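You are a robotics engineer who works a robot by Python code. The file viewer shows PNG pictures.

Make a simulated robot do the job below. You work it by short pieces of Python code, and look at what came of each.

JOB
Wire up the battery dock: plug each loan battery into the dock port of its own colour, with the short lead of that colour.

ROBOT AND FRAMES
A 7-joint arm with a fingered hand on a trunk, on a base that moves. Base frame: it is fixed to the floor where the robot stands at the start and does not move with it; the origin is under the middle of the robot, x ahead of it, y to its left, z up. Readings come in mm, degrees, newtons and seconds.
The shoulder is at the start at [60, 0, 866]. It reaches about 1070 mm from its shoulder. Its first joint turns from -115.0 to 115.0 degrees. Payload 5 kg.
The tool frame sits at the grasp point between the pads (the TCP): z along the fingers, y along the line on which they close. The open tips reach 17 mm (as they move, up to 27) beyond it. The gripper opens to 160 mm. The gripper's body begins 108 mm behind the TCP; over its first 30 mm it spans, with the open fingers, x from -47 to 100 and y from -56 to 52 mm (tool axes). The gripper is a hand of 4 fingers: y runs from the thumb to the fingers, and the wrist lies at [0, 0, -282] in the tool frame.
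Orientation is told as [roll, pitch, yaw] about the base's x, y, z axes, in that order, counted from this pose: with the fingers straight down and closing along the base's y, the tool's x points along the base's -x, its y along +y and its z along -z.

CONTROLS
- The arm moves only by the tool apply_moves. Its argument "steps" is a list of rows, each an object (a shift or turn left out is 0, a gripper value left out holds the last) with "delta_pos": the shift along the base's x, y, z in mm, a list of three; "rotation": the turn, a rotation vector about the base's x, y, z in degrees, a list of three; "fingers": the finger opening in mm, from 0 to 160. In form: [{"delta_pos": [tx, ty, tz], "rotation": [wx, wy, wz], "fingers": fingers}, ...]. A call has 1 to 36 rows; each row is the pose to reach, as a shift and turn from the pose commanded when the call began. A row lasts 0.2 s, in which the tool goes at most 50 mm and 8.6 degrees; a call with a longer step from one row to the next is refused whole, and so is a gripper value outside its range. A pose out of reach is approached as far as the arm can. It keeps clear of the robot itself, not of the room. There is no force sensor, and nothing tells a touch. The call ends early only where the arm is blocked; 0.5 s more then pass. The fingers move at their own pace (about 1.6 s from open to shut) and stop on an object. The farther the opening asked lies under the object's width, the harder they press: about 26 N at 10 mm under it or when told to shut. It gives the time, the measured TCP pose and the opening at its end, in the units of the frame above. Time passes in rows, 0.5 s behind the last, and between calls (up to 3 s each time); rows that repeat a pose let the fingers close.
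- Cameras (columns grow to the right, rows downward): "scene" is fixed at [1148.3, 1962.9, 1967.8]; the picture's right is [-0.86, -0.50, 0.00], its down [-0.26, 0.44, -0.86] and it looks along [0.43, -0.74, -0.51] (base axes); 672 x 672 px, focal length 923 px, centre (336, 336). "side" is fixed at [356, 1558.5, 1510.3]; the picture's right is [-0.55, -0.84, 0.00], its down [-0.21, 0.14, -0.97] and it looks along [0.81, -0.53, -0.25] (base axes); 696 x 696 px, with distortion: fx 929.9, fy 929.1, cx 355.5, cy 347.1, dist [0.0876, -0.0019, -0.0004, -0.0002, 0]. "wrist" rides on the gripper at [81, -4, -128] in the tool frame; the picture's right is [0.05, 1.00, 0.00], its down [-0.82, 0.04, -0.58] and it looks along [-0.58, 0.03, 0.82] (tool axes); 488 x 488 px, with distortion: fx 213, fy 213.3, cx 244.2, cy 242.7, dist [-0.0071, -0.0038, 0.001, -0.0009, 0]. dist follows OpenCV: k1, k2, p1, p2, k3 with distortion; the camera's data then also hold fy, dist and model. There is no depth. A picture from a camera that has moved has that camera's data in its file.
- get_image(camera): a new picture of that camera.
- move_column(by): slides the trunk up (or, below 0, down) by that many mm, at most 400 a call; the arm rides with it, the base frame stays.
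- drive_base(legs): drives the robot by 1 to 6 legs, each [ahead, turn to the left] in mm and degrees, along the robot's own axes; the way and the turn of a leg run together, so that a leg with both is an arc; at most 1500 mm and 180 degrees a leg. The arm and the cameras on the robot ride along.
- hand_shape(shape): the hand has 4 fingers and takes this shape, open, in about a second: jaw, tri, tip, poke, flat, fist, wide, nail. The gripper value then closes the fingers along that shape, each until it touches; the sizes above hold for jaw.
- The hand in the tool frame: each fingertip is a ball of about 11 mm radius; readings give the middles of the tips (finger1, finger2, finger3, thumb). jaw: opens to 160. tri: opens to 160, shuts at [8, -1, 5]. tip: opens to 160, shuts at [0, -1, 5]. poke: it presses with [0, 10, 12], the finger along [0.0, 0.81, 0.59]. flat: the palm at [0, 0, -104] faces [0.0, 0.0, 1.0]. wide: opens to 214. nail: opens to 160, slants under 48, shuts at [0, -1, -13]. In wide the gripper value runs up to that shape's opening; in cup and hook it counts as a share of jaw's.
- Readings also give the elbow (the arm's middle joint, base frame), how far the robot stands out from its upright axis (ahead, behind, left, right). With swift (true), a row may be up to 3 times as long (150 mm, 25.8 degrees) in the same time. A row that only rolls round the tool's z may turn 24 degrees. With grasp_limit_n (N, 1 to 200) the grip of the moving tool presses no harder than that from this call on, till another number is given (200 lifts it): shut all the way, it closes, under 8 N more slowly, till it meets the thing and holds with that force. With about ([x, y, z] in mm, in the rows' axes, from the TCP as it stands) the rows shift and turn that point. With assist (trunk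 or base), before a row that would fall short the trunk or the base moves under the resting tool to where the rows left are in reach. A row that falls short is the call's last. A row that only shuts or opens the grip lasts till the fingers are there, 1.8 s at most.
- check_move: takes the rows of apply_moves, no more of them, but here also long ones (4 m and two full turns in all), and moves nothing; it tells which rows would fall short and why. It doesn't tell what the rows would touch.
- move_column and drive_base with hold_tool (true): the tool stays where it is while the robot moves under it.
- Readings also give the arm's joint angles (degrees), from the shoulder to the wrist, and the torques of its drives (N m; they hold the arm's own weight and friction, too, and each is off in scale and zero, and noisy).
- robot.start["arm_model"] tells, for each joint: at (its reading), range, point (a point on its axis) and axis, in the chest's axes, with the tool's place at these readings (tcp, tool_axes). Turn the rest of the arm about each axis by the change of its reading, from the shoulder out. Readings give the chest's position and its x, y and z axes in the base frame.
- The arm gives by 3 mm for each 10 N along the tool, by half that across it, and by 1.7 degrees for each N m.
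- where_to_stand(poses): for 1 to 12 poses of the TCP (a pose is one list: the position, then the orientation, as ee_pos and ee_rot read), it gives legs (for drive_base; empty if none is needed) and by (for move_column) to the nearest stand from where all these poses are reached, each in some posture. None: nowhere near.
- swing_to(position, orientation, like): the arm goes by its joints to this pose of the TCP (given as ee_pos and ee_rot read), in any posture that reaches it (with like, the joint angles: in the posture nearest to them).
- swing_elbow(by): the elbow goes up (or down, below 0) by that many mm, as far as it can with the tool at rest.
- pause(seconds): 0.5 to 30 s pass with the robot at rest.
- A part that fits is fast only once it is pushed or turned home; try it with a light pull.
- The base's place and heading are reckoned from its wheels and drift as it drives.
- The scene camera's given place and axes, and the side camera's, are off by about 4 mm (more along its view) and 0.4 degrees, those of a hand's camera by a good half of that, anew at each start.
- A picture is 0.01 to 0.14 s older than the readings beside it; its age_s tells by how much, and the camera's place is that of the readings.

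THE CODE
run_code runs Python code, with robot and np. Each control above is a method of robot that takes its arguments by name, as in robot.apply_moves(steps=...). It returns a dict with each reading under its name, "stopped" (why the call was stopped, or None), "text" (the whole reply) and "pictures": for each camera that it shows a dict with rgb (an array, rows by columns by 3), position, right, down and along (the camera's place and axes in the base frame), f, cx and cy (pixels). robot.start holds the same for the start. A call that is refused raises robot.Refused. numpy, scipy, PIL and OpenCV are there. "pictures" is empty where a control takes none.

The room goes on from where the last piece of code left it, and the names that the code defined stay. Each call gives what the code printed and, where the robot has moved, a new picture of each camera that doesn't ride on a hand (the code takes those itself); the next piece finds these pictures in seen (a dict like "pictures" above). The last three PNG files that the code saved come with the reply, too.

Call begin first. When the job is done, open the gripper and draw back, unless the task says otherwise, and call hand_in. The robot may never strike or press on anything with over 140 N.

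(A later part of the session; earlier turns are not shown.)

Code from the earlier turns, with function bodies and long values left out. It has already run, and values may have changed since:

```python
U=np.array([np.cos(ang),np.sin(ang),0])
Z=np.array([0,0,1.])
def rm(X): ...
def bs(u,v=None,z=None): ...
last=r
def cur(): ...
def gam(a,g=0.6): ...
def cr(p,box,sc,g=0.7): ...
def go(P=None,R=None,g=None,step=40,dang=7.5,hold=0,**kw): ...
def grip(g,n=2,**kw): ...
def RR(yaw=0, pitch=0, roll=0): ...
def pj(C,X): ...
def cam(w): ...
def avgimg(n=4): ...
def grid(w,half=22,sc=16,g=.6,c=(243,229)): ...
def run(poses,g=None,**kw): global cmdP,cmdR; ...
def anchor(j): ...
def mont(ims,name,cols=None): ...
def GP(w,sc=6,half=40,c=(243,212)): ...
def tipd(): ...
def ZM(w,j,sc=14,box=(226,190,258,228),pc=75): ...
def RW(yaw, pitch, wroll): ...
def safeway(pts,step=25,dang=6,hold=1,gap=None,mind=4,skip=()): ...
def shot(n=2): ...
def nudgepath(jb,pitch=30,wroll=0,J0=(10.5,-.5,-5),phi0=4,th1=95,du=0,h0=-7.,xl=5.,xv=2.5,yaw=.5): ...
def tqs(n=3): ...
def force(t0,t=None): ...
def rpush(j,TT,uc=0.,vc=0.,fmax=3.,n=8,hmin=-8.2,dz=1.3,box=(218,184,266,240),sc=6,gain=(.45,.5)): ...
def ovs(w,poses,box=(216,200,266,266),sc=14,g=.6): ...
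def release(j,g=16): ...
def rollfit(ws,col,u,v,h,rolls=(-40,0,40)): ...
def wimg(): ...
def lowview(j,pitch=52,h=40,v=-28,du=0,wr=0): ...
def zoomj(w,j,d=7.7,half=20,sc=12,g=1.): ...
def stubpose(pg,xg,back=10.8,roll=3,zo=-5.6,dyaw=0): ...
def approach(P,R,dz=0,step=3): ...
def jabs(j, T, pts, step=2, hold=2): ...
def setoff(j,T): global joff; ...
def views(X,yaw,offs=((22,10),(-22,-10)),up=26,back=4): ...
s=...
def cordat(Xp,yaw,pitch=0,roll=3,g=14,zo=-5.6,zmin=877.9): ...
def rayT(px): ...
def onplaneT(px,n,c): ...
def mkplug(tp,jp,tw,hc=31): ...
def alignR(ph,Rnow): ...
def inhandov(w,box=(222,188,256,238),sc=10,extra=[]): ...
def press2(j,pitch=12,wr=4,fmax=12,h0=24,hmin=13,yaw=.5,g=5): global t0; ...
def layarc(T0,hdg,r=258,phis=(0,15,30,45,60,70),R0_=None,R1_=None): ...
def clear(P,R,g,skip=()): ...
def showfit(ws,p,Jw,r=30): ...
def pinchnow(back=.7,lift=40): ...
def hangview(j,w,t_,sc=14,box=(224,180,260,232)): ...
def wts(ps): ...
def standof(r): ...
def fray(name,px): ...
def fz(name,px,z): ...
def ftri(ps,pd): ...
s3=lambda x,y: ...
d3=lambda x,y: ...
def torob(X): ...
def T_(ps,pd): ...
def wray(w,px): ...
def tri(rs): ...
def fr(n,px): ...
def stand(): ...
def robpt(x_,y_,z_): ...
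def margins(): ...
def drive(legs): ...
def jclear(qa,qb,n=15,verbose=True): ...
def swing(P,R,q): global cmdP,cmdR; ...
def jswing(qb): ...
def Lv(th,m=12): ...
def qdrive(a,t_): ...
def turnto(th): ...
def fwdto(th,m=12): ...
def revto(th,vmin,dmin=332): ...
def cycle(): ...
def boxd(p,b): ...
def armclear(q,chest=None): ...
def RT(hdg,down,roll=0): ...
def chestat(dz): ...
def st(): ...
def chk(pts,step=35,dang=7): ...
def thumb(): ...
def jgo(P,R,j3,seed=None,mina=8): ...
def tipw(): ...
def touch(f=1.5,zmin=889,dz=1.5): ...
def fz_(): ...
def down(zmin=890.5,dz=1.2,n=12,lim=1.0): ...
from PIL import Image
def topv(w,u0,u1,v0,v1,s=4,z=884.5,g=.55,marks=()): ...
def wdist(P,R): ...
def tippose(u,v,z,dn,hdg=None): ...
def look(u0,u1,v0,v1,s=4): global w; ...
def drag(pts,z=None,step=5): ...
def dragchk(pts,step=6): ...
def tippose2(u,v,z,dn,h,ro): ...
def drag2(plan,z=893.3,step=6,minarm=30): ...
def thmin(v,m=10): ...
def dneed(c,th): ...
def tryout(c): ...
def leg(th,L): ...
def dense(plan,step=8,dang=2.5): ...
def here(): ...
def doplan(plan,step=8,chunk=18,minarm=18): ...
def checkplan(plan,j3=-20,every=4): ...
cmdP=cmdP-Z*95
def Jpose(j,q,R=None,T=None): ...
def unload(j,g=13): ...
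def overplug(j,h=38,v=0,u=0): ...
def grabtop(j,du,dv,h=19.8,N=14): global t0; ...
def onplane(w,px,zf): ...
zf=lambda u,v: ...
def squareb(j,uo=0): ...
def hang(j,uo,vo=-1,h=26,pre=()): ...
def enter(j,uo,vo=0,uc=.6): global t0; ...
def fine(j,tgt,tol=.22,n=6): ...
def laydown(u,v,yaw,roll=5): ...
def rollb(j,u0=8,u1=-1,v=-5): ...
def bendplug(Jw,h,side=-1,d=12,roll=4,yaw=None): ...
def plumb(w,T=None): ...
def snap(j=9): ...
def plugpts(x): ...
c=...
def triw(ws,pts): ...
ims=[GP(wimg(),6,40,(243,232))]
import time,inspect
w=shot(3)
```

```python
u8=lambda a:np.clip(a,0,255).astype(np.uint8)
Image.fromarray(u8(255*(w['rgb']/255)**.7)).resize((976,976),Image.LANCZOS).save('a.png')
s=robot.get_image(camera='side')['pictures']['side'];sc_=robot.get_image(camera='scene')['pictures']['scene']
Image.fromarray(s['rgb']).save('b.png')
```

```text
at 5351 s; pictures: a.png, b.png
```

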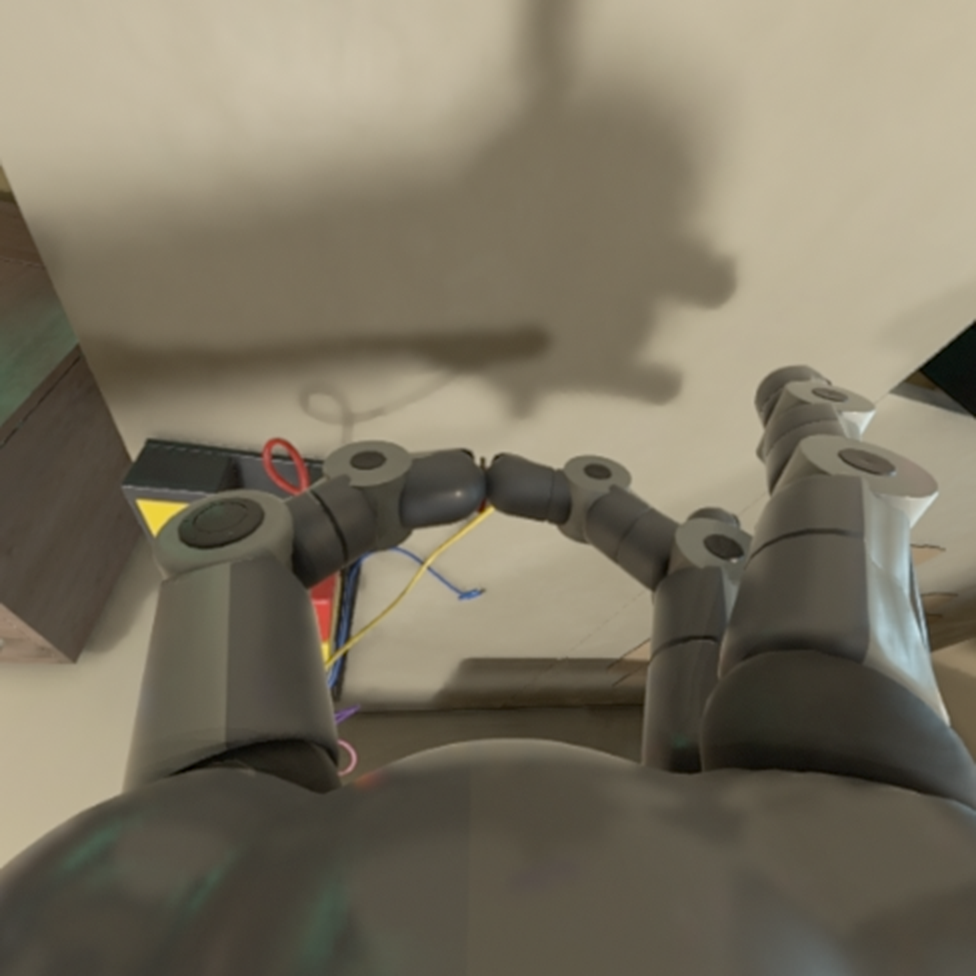

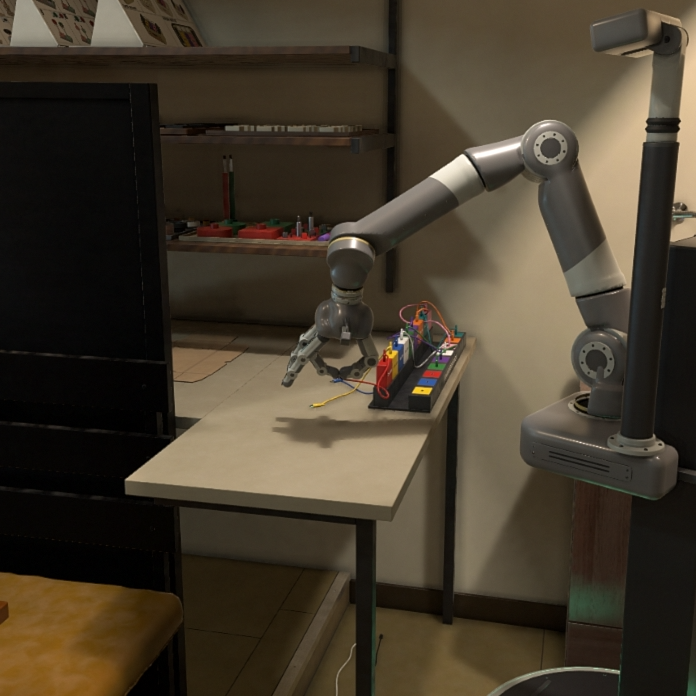

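```python
def avgc(camn,n=4):
    ps=[robot.get_image(camera=camn)['pictures'][camn] for _ in range(n)];p=dict(ps[0]);p['rgb']=np.mean([q['rgb'].astype(float) for q in ps],0);return p
s=avgc('side');sc_=avgc('scene')
Image.fromarray(cr(u8(s['rgb']),(320,330,420,420),9,.6)).save('a.png')
c=pj(cam(sc_),bs(900,1730,960)).astype(int);print(c)
Image.fromarray(cr(u8(sc_['rgb']),(c[0]-50,c[1]-50,c[0]+50,c[1]+50),9,.6)).save('b.png')
Image.fromarray(cr(u8(w['rgb']),(110,170,270,300),6,.7)).save('c.png')
```

```text
Traceback (most recent call last):
  File "code820", line 5, in <module>
    c=pj(cam(sc_),bs(900,1730,960)).astype(int);print(c)
         ~~~^^^^^
  File "code17", line 7, in cam
    P,R=toolpose(w);w['C']=(P+R@HE['t'],R@HE['R'])
        ~~~~~~~~^^^
  File "code16", line 7, in toolpose
    t,R=camRt(w);R1=R@RN.T;P2,R2=w['tcp']
                                 ~^^^^^^^
KeyError: 'tcp'
at 5351 s; pictures: a.png
```

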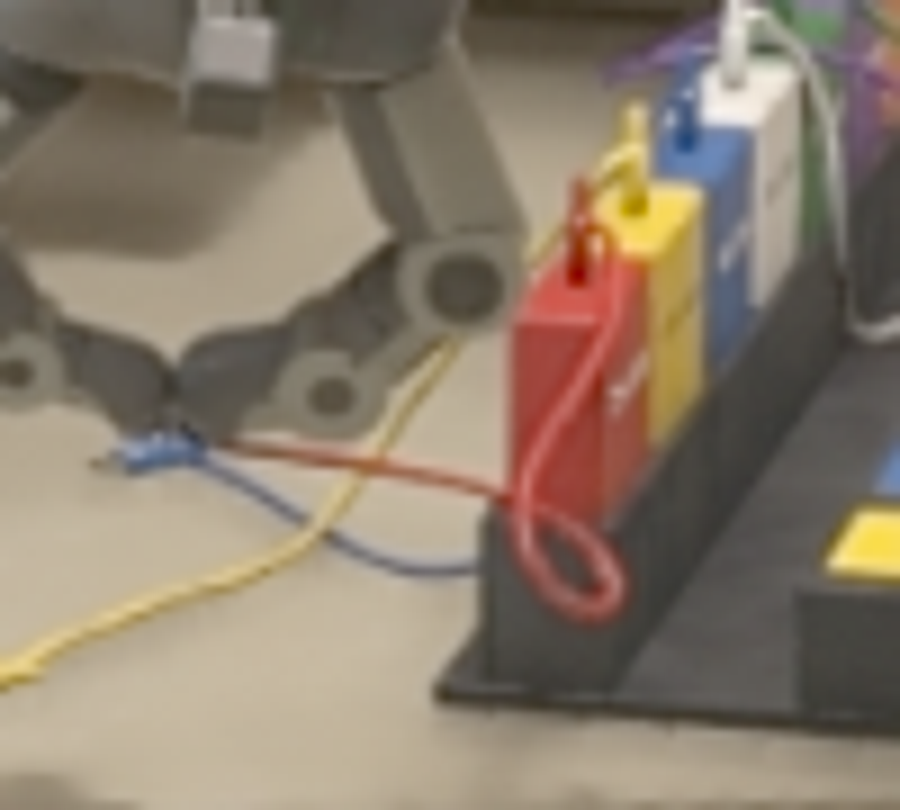

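```python
def pjs(p,X):
    d=X-np.array(p['position']);z=d@np.array(p['along']);return np.array([p['cx']+p['f']*(d@np.array(p['right']))/z,p['cy']+p['f']*(d@np.array(p['down']))/z])
c=pjs(sc_,bs(900,1730,960)).astype(int);print(c)
Image.fromarray(cr(u8(sc_['rgb']),(c[0]-50,c[1]-50,c[0]+50,c[1]+50),9,.6)).save('b.png')
ws=[]
for yw,pt,rl in((-77,35,6),(-50,30,6)):
    safeway([(bs(815,1765,985),RR(yw,pt,rl))],step=8,dang=4,hold=2);w=avgimg(3);ws.append(w)
mont([cr(u8(w['rgb']),(84,130,304,350),4,.7) for w in ws],'a.png');print(tipd())
```

```text
[383 354]
min dock ('bats', 108.3, [0, -33, -13]) [ 815. 1765.  985.] furn ('chair', 197.2, [-30, 124, -14]) [ 815. 1765.  985.]
min dock ('bats', 91.7, [0, -61, -47]) [ 815. 1765.  985.] furn ('chair', 197.9, [-30, 124, -14]) [ 815. 1765.  985.]
22.200000000000003
at 5355 s; pictures: scene, side, b.png, a.png
```

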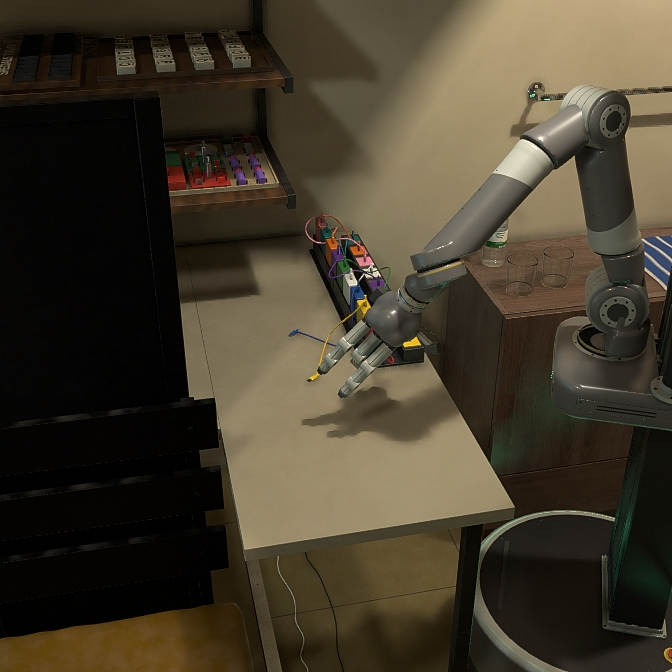

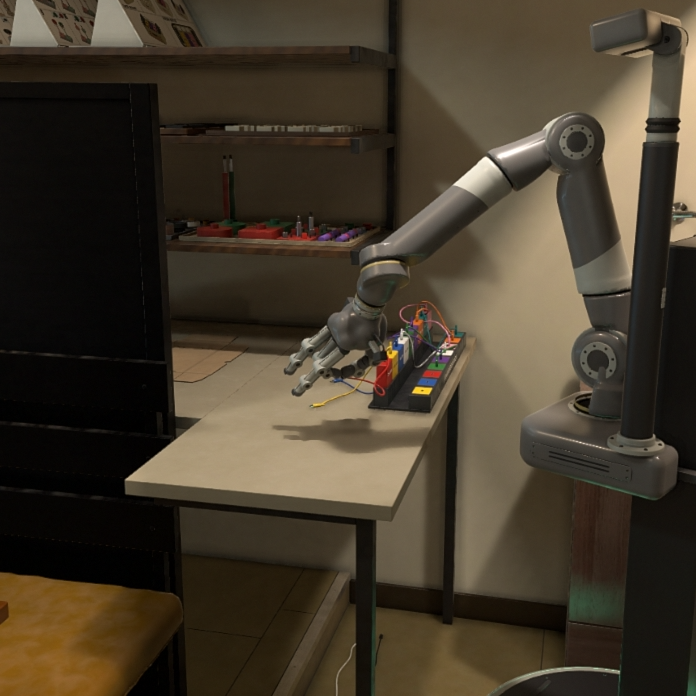

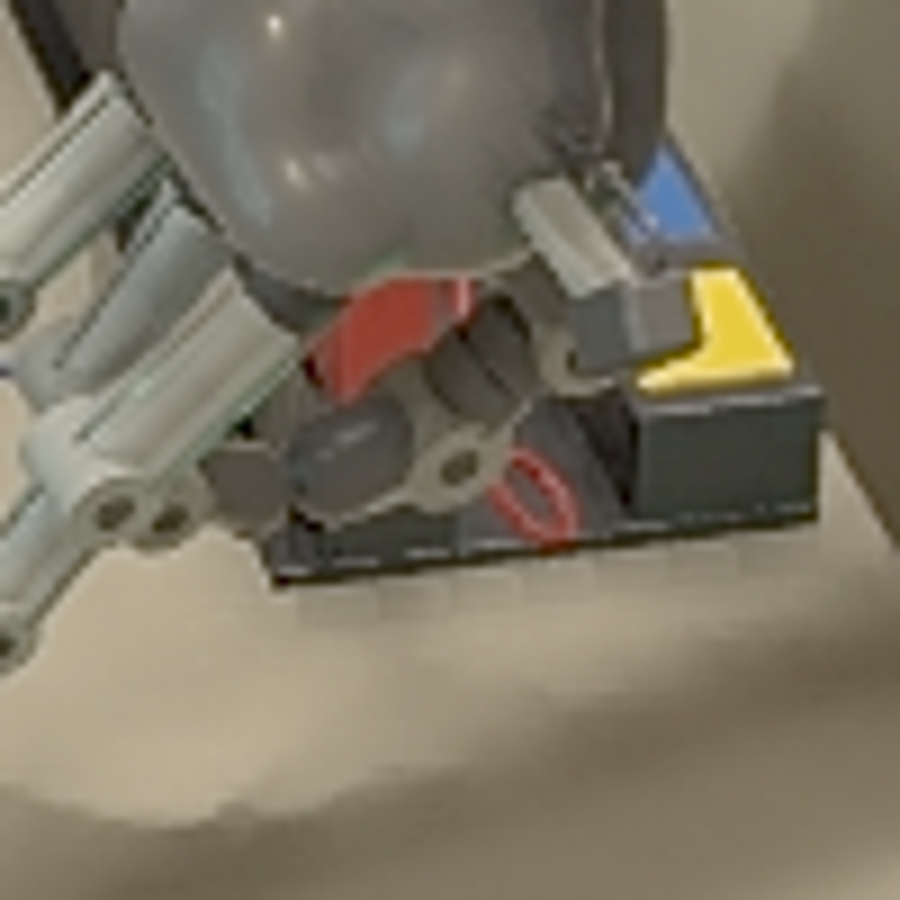

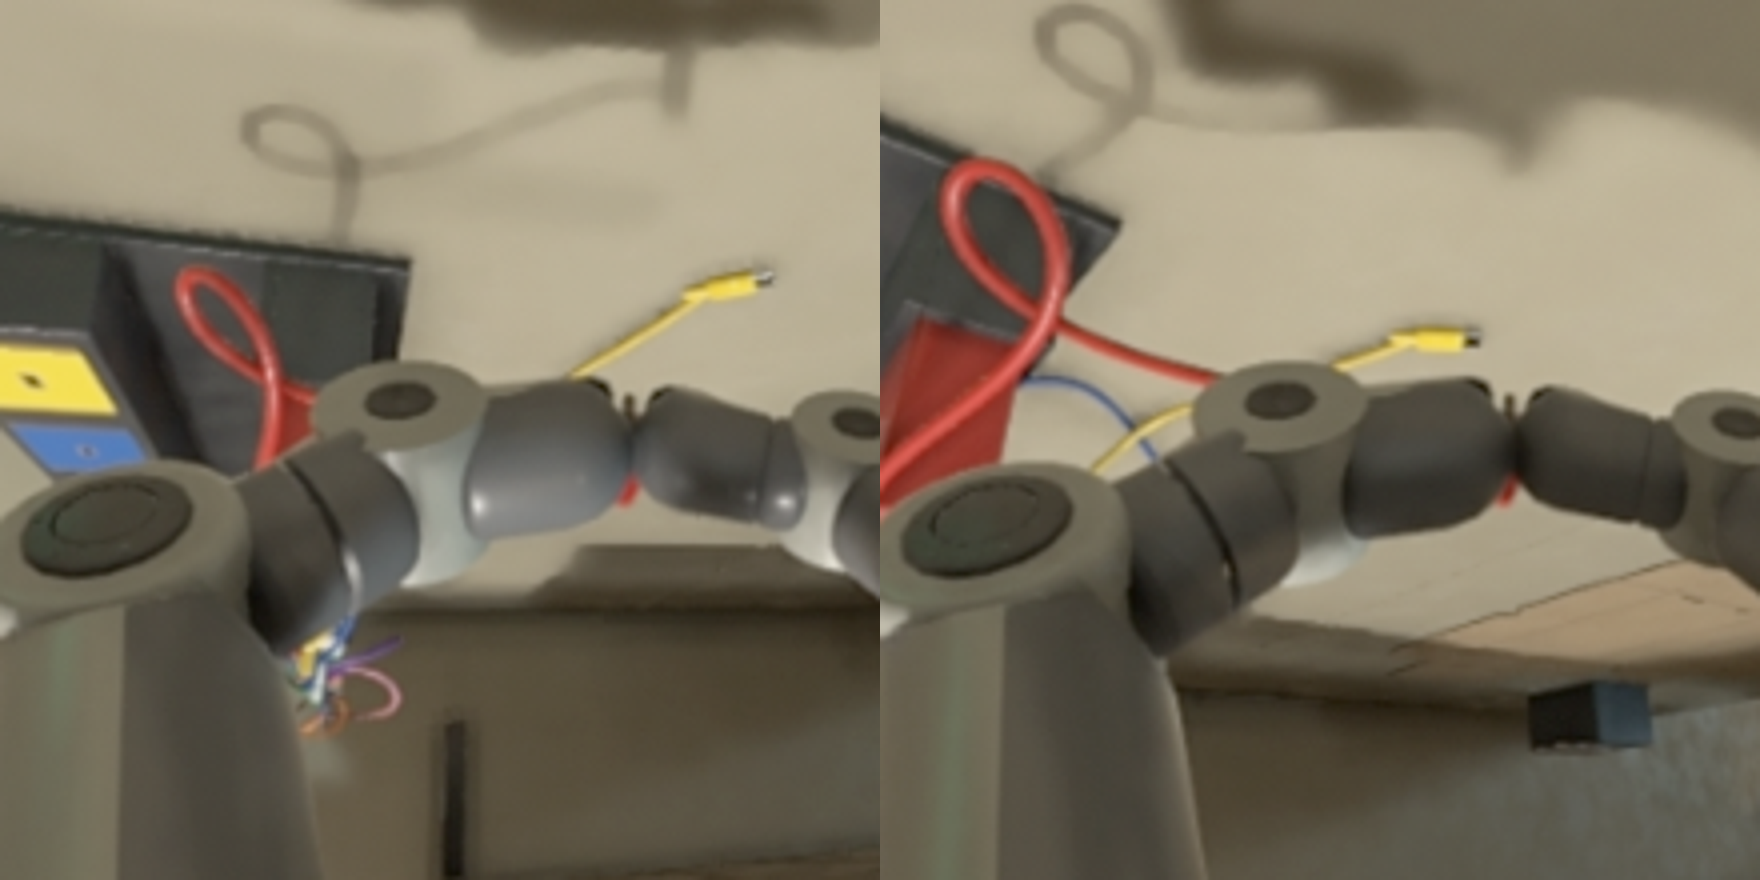

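```python
for pts in ([(151.5,225.7),(126.5,210.5)],[(132.7,198),(110,172)]):
    X,r=triw(ws,pts);print(rm(X),r)
R=RR(-60,20,8)
safeway([(bs(850,1785,965),R),(bs(875,1795,925),R)],step=6,dang=3,hold=2);w1=avgimg(2);s1=avgc('side',2)
safeway([(bs(875,1795,900),R)],step=5,dang=3,hold=2);w2=avgimg(2);s2=avgc('side',2)
mont([cr(u8(w['rgb']),(24,100,304,380),3,.7) for w in (w1,w2)],'a.png');print(tipd())
mont([cr(u8(s['rgb']),(310,330,430,450),7,.6) for s in (s1,s2)],'b.png')
```

```text
[ 868.31 1701.64  964.26] [ 1.7  3.6 -0.5 -3.2]
[ 862.21 1685.66  942.64] [ 1.9  3.8 -0.4 -3.4]
min dock ('bats', 29.5, [0, -61, -47]) [ 875. 1795.  925.] furn ('panel', 181.6, [-30, 124, -14]) [ 875. 1795.  925.]
min dock ('holder', 28.3, [0, -61, -47]) [ 875. 1795.  900.] furn ('panel', 181.6, [-30, 124, -14]) [ 875. 1795.  920.]
22.200000000000003
at 5360 s; pictures: scene, side, a.png, b.png
```

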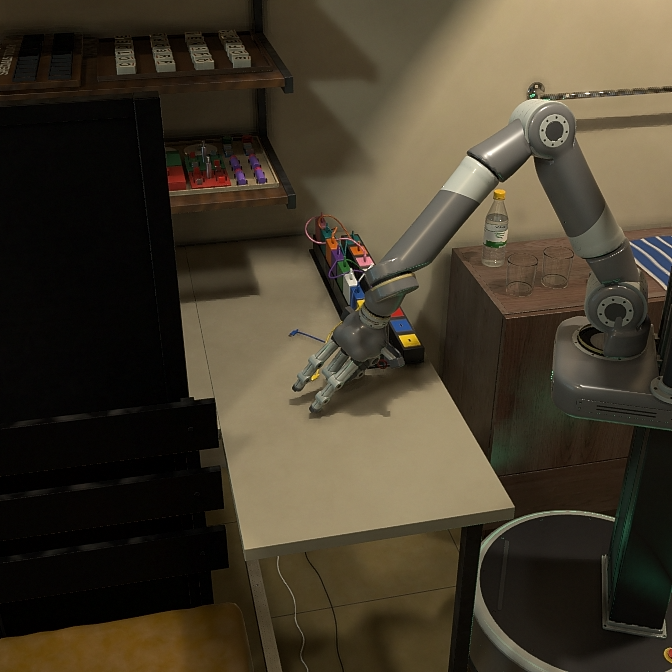

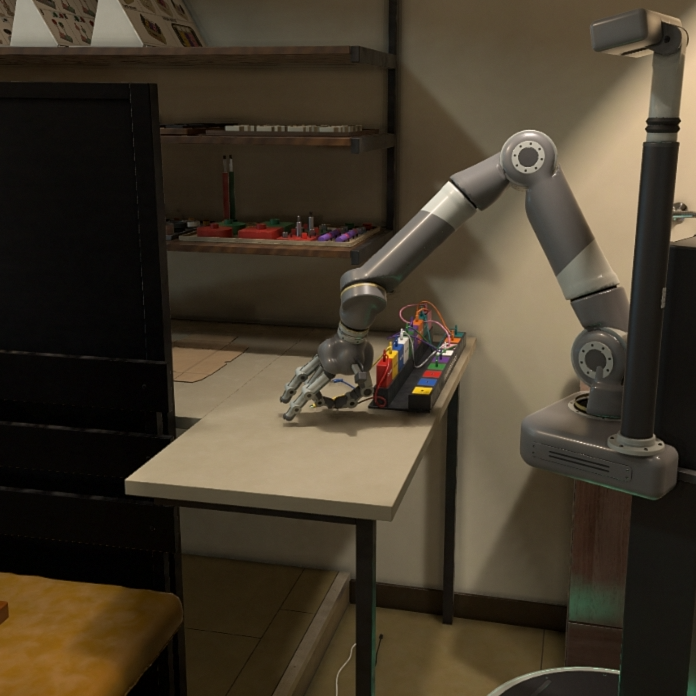

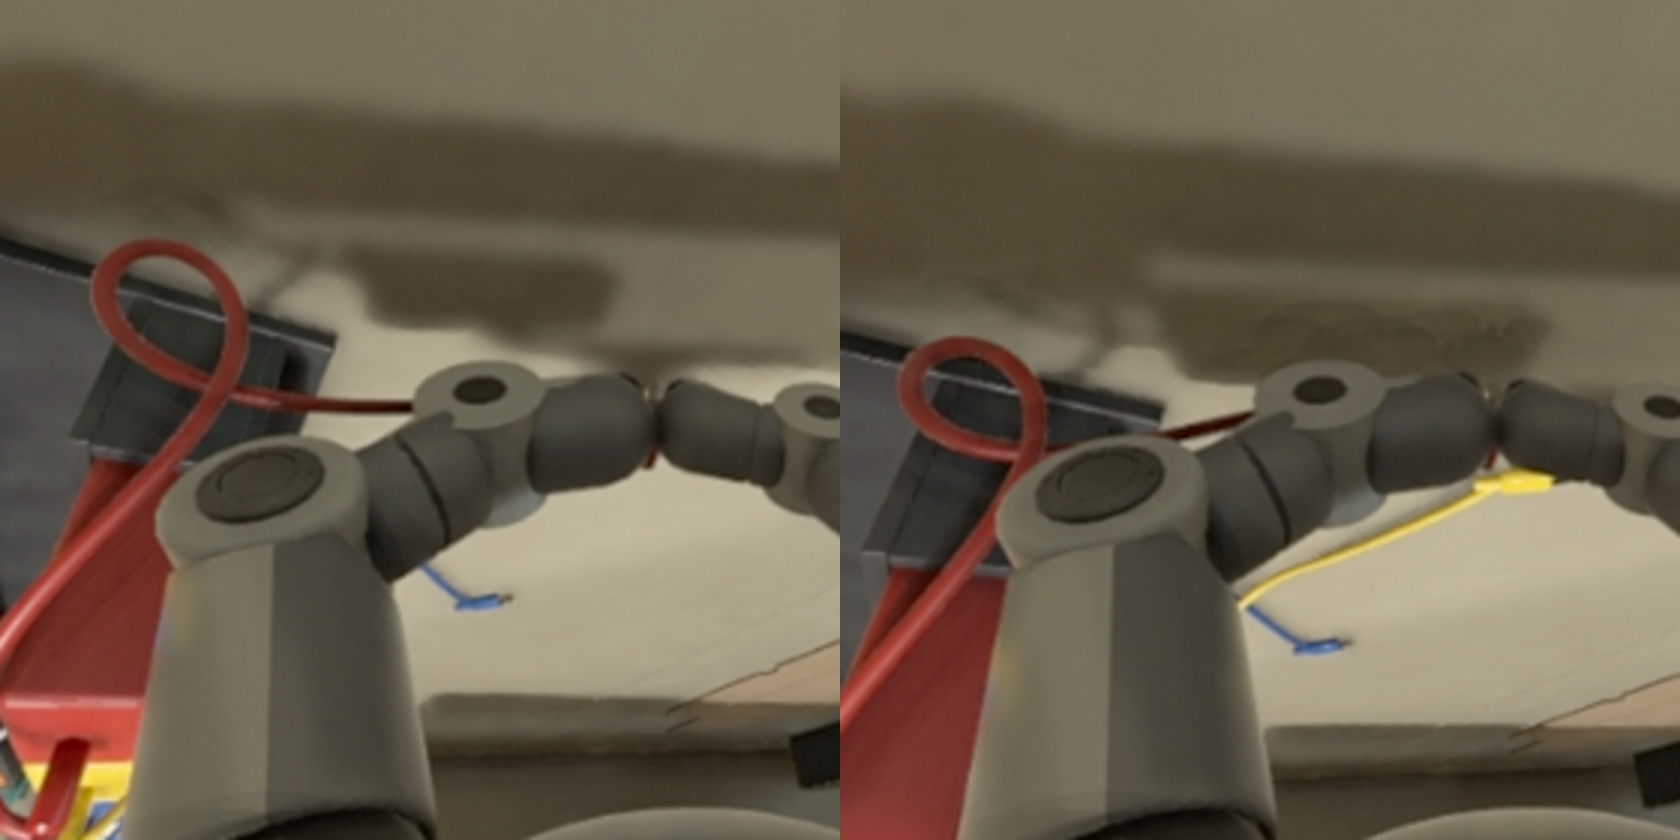

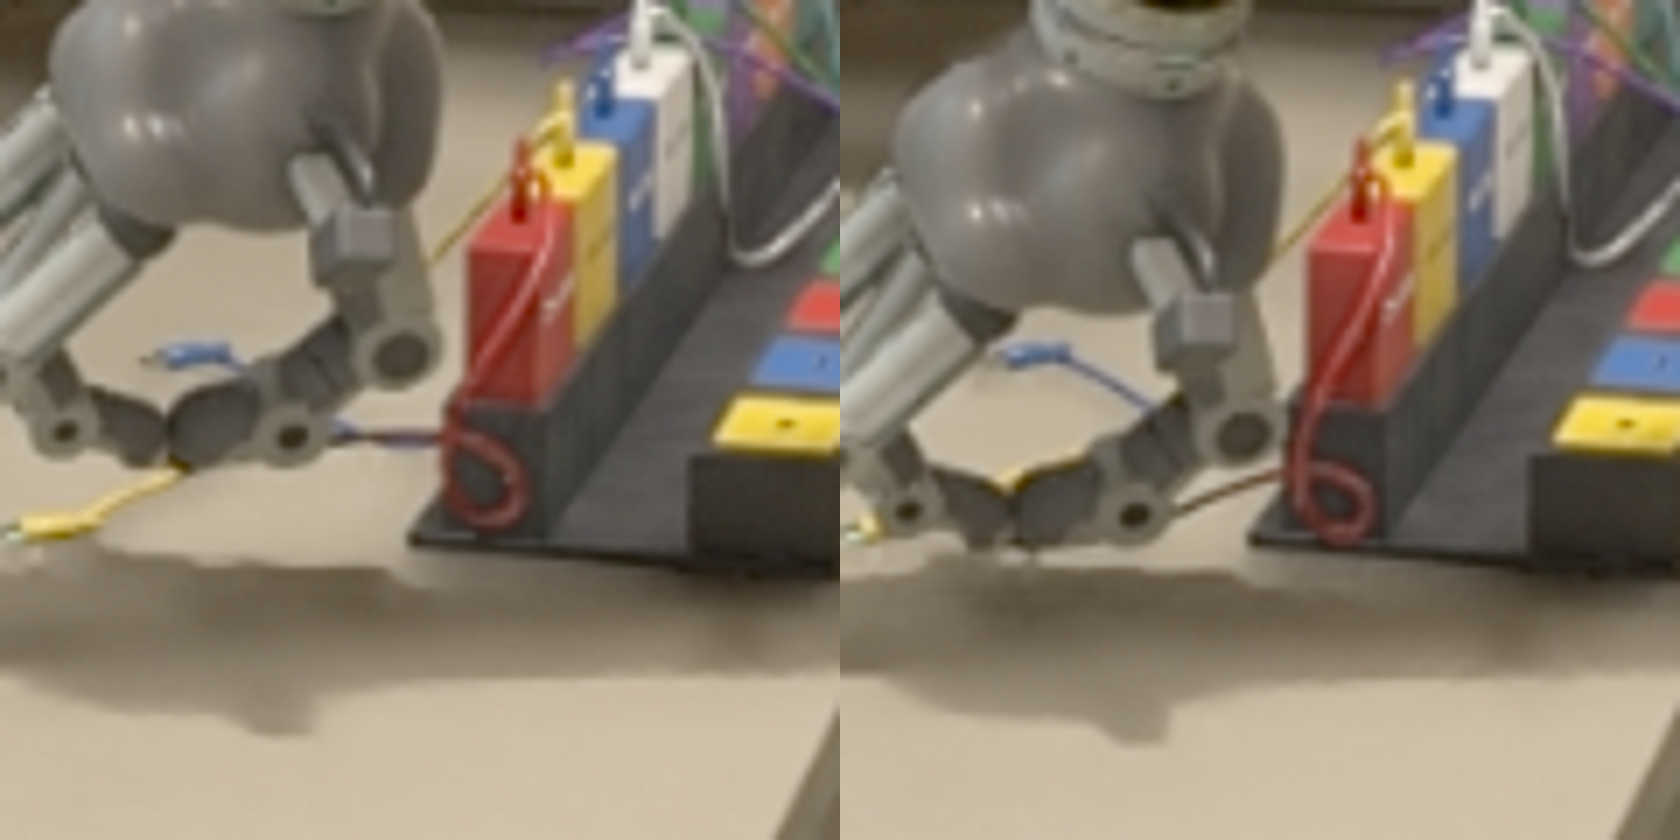

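```python
ims=[];ims2=[]
t0=tqs(3)
for P in ((868,1802,896),(860,1810,896)):
    safeway([(bs(*P),R)],step=4,dang=3,hold=2);w1=avgimg(2);s1=avgc('side',2);print(force(t0),tipd())
    ims.append(cr(u8(w1['rgb']),(24,130,304,330),3,.7));ims2.append(cr(u8(s1['rgb']),(310,330,430,430),7,.6))
mont(ims+ims2,'a.png',2)
```

```text
min dock ('holder', 30.3, [0, -61, -47]) [ 872.67 1797.33  898.67] furn ('panel', 174.0, [-30, 124, -14]) [ 868. 1802.  896.]
[0.26 0.31 0.08] 22.200000000000003
min dock ('holder', 38.1, [0, -61, -47]) [ 865.33 1804.67  896.  ] furn ('chair', 164.3, [-30, 124, -14]) [ 860. 1810.  896.]
[-0.21 -0.36  1.2 ] 22.200000000000003
at 5364 s; pictures: scene, side, a.png
```

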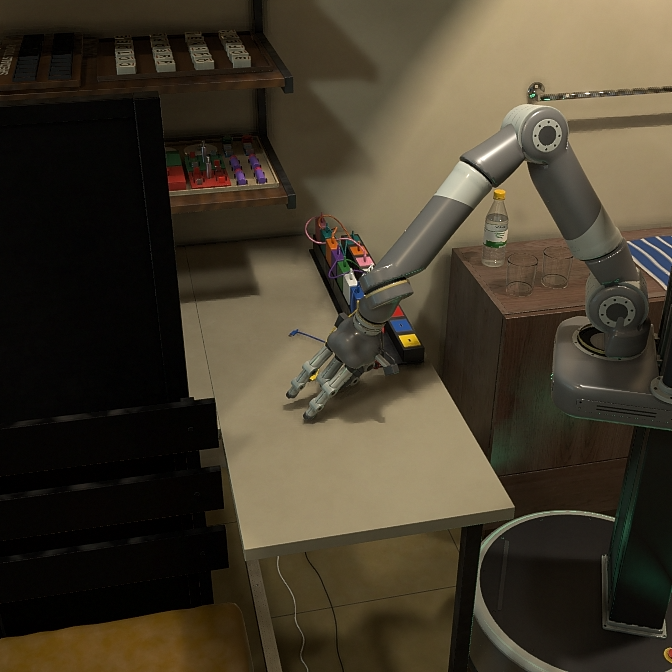

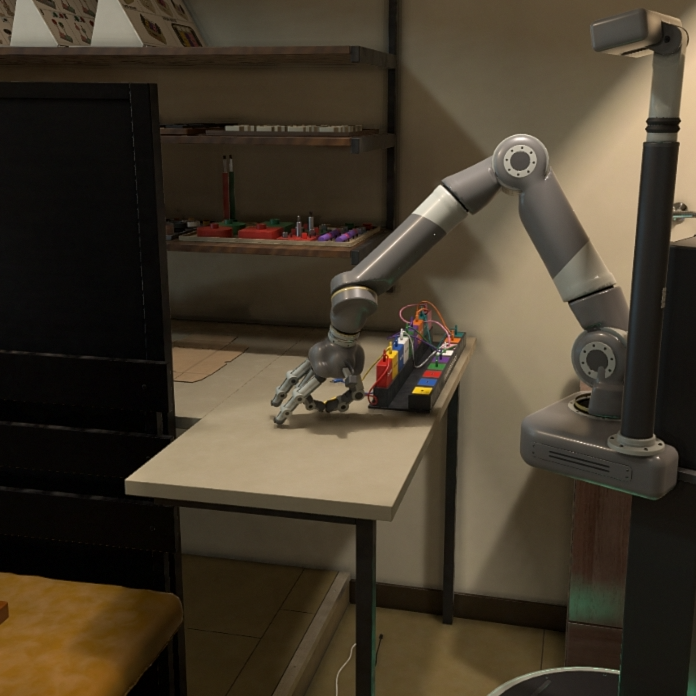

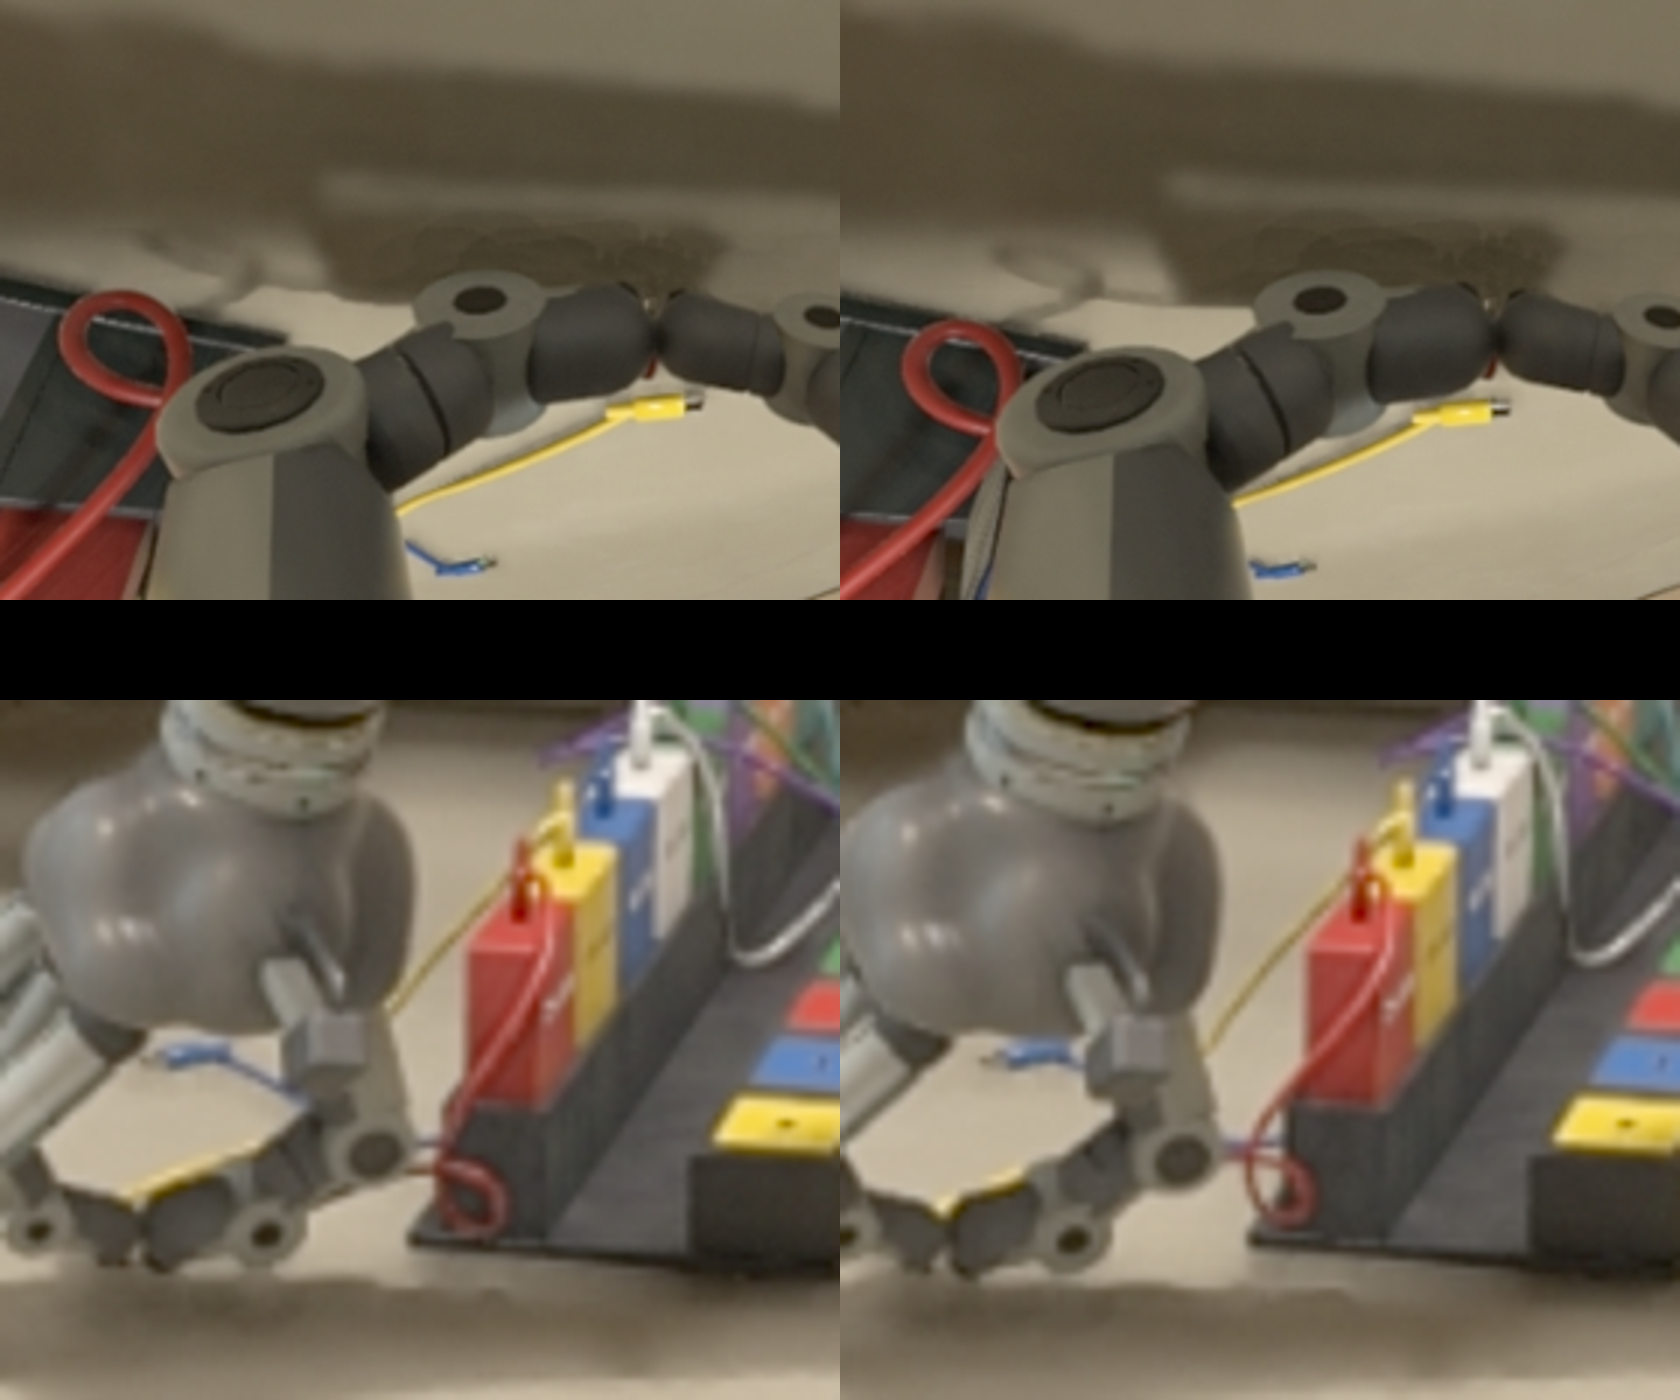

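```python
ims=[];ims2=[]
for P,R in (((880,1790,900),RR(-100,12,8)),((895,1765,900),RR(-135,8,8))):
    safeway([(bs(*P),R)],step=5,dang=4,hold=2);w1=avgimg(2);s1=avgc('side',2);print(tipd())
    ims.append(cr(u8(w1['rgb']),(44,44,444,444),2.1,.7));ims2.append(cr(u8(s1['rgb']),(310,330,430,430),7,.6))
mont(ims+ims2,'a.png',2)
```

```text
min dock ('holder', 45.6, [0, -61, -47]) [ 861.82 1808.18  896.36] furn ('panel', 165.3, [-30, 124, -14]) [ 861.82 1808.18  896.36]
22.200000000000003
min dock ('bats', 41.9, [-30, 30, -99]) [ 895. 1765.  900.] furn ('panel', 187.3, [30, 124, -14]) [ 881.67 1787.22  900.  ]
22.200000000000003
at 5369 s; pictures: scene, side, a.png
```

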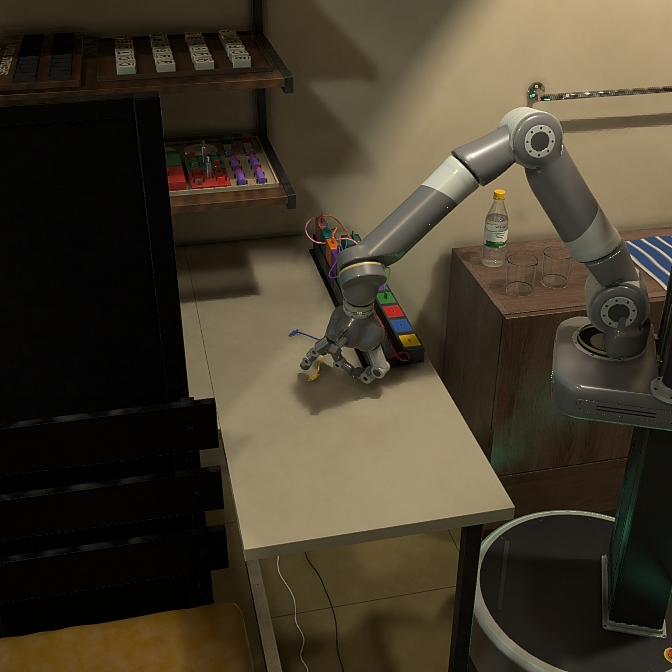

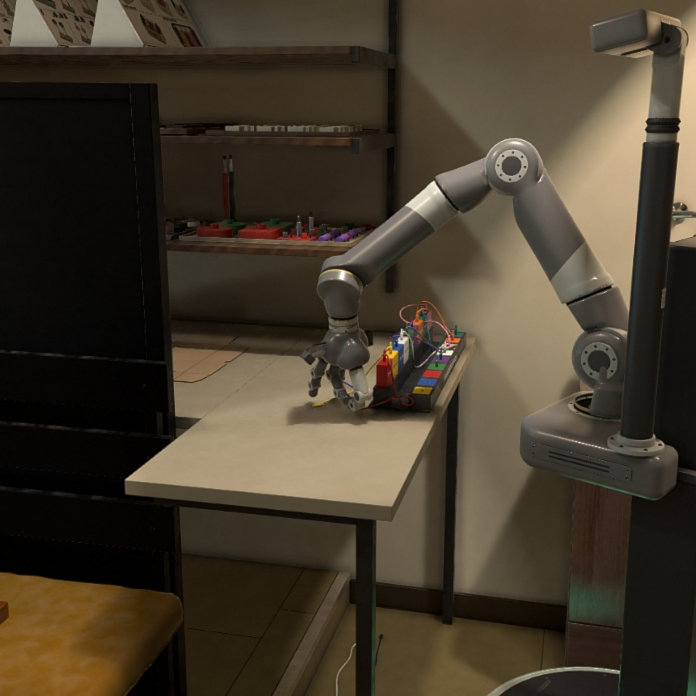

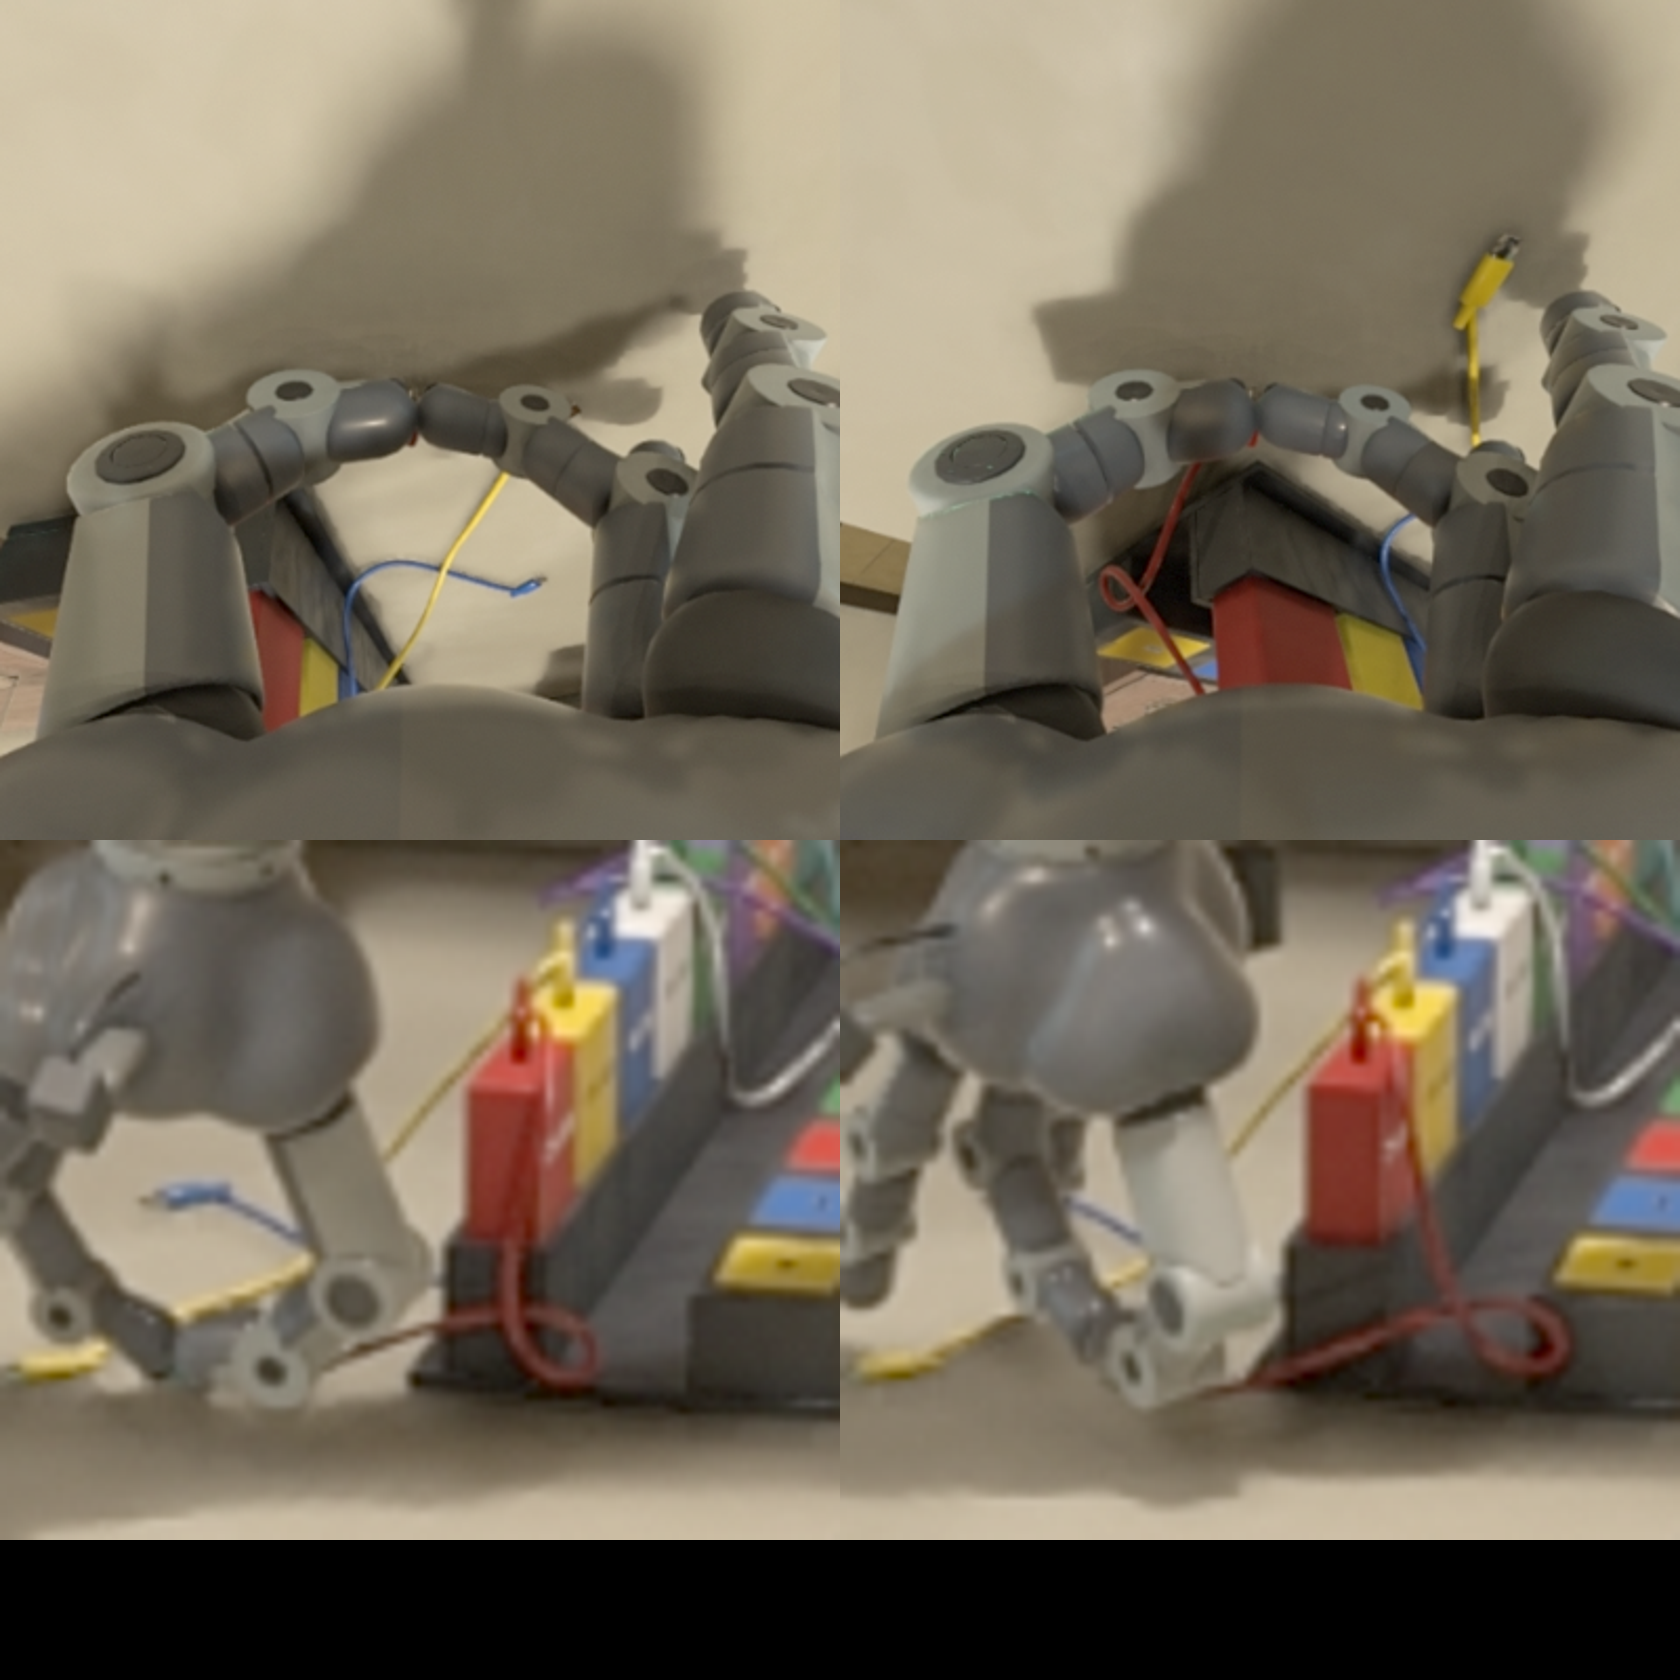

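```python
R=RR(-115,8,7)
safeway([(bs(870,1755,900),RR(-125,8,8)),(bs(845,1735,896),R),(bs(843,1730,886),R)],step=5,dang=4,hold=2);w1=avgimg(2);s1=avgc('side',2);print(tipd())
mont([cr(u8(w1['rgb']),(124,144,364,384),3.5,.7),cr(u8(s1['rgb']),(310,330,430,450),7,.6)],'a.png',2)
```

```text
min dock ('bats', 43.0, [-30, 43, -85]) [ 890.83 1763.33  900.  ] furn ('panel', 235.0, [30, 124, -14]) [ 855.71 1743.57  897.71]
20.9
at 5372 s; pictures: scene, side, a.png
```

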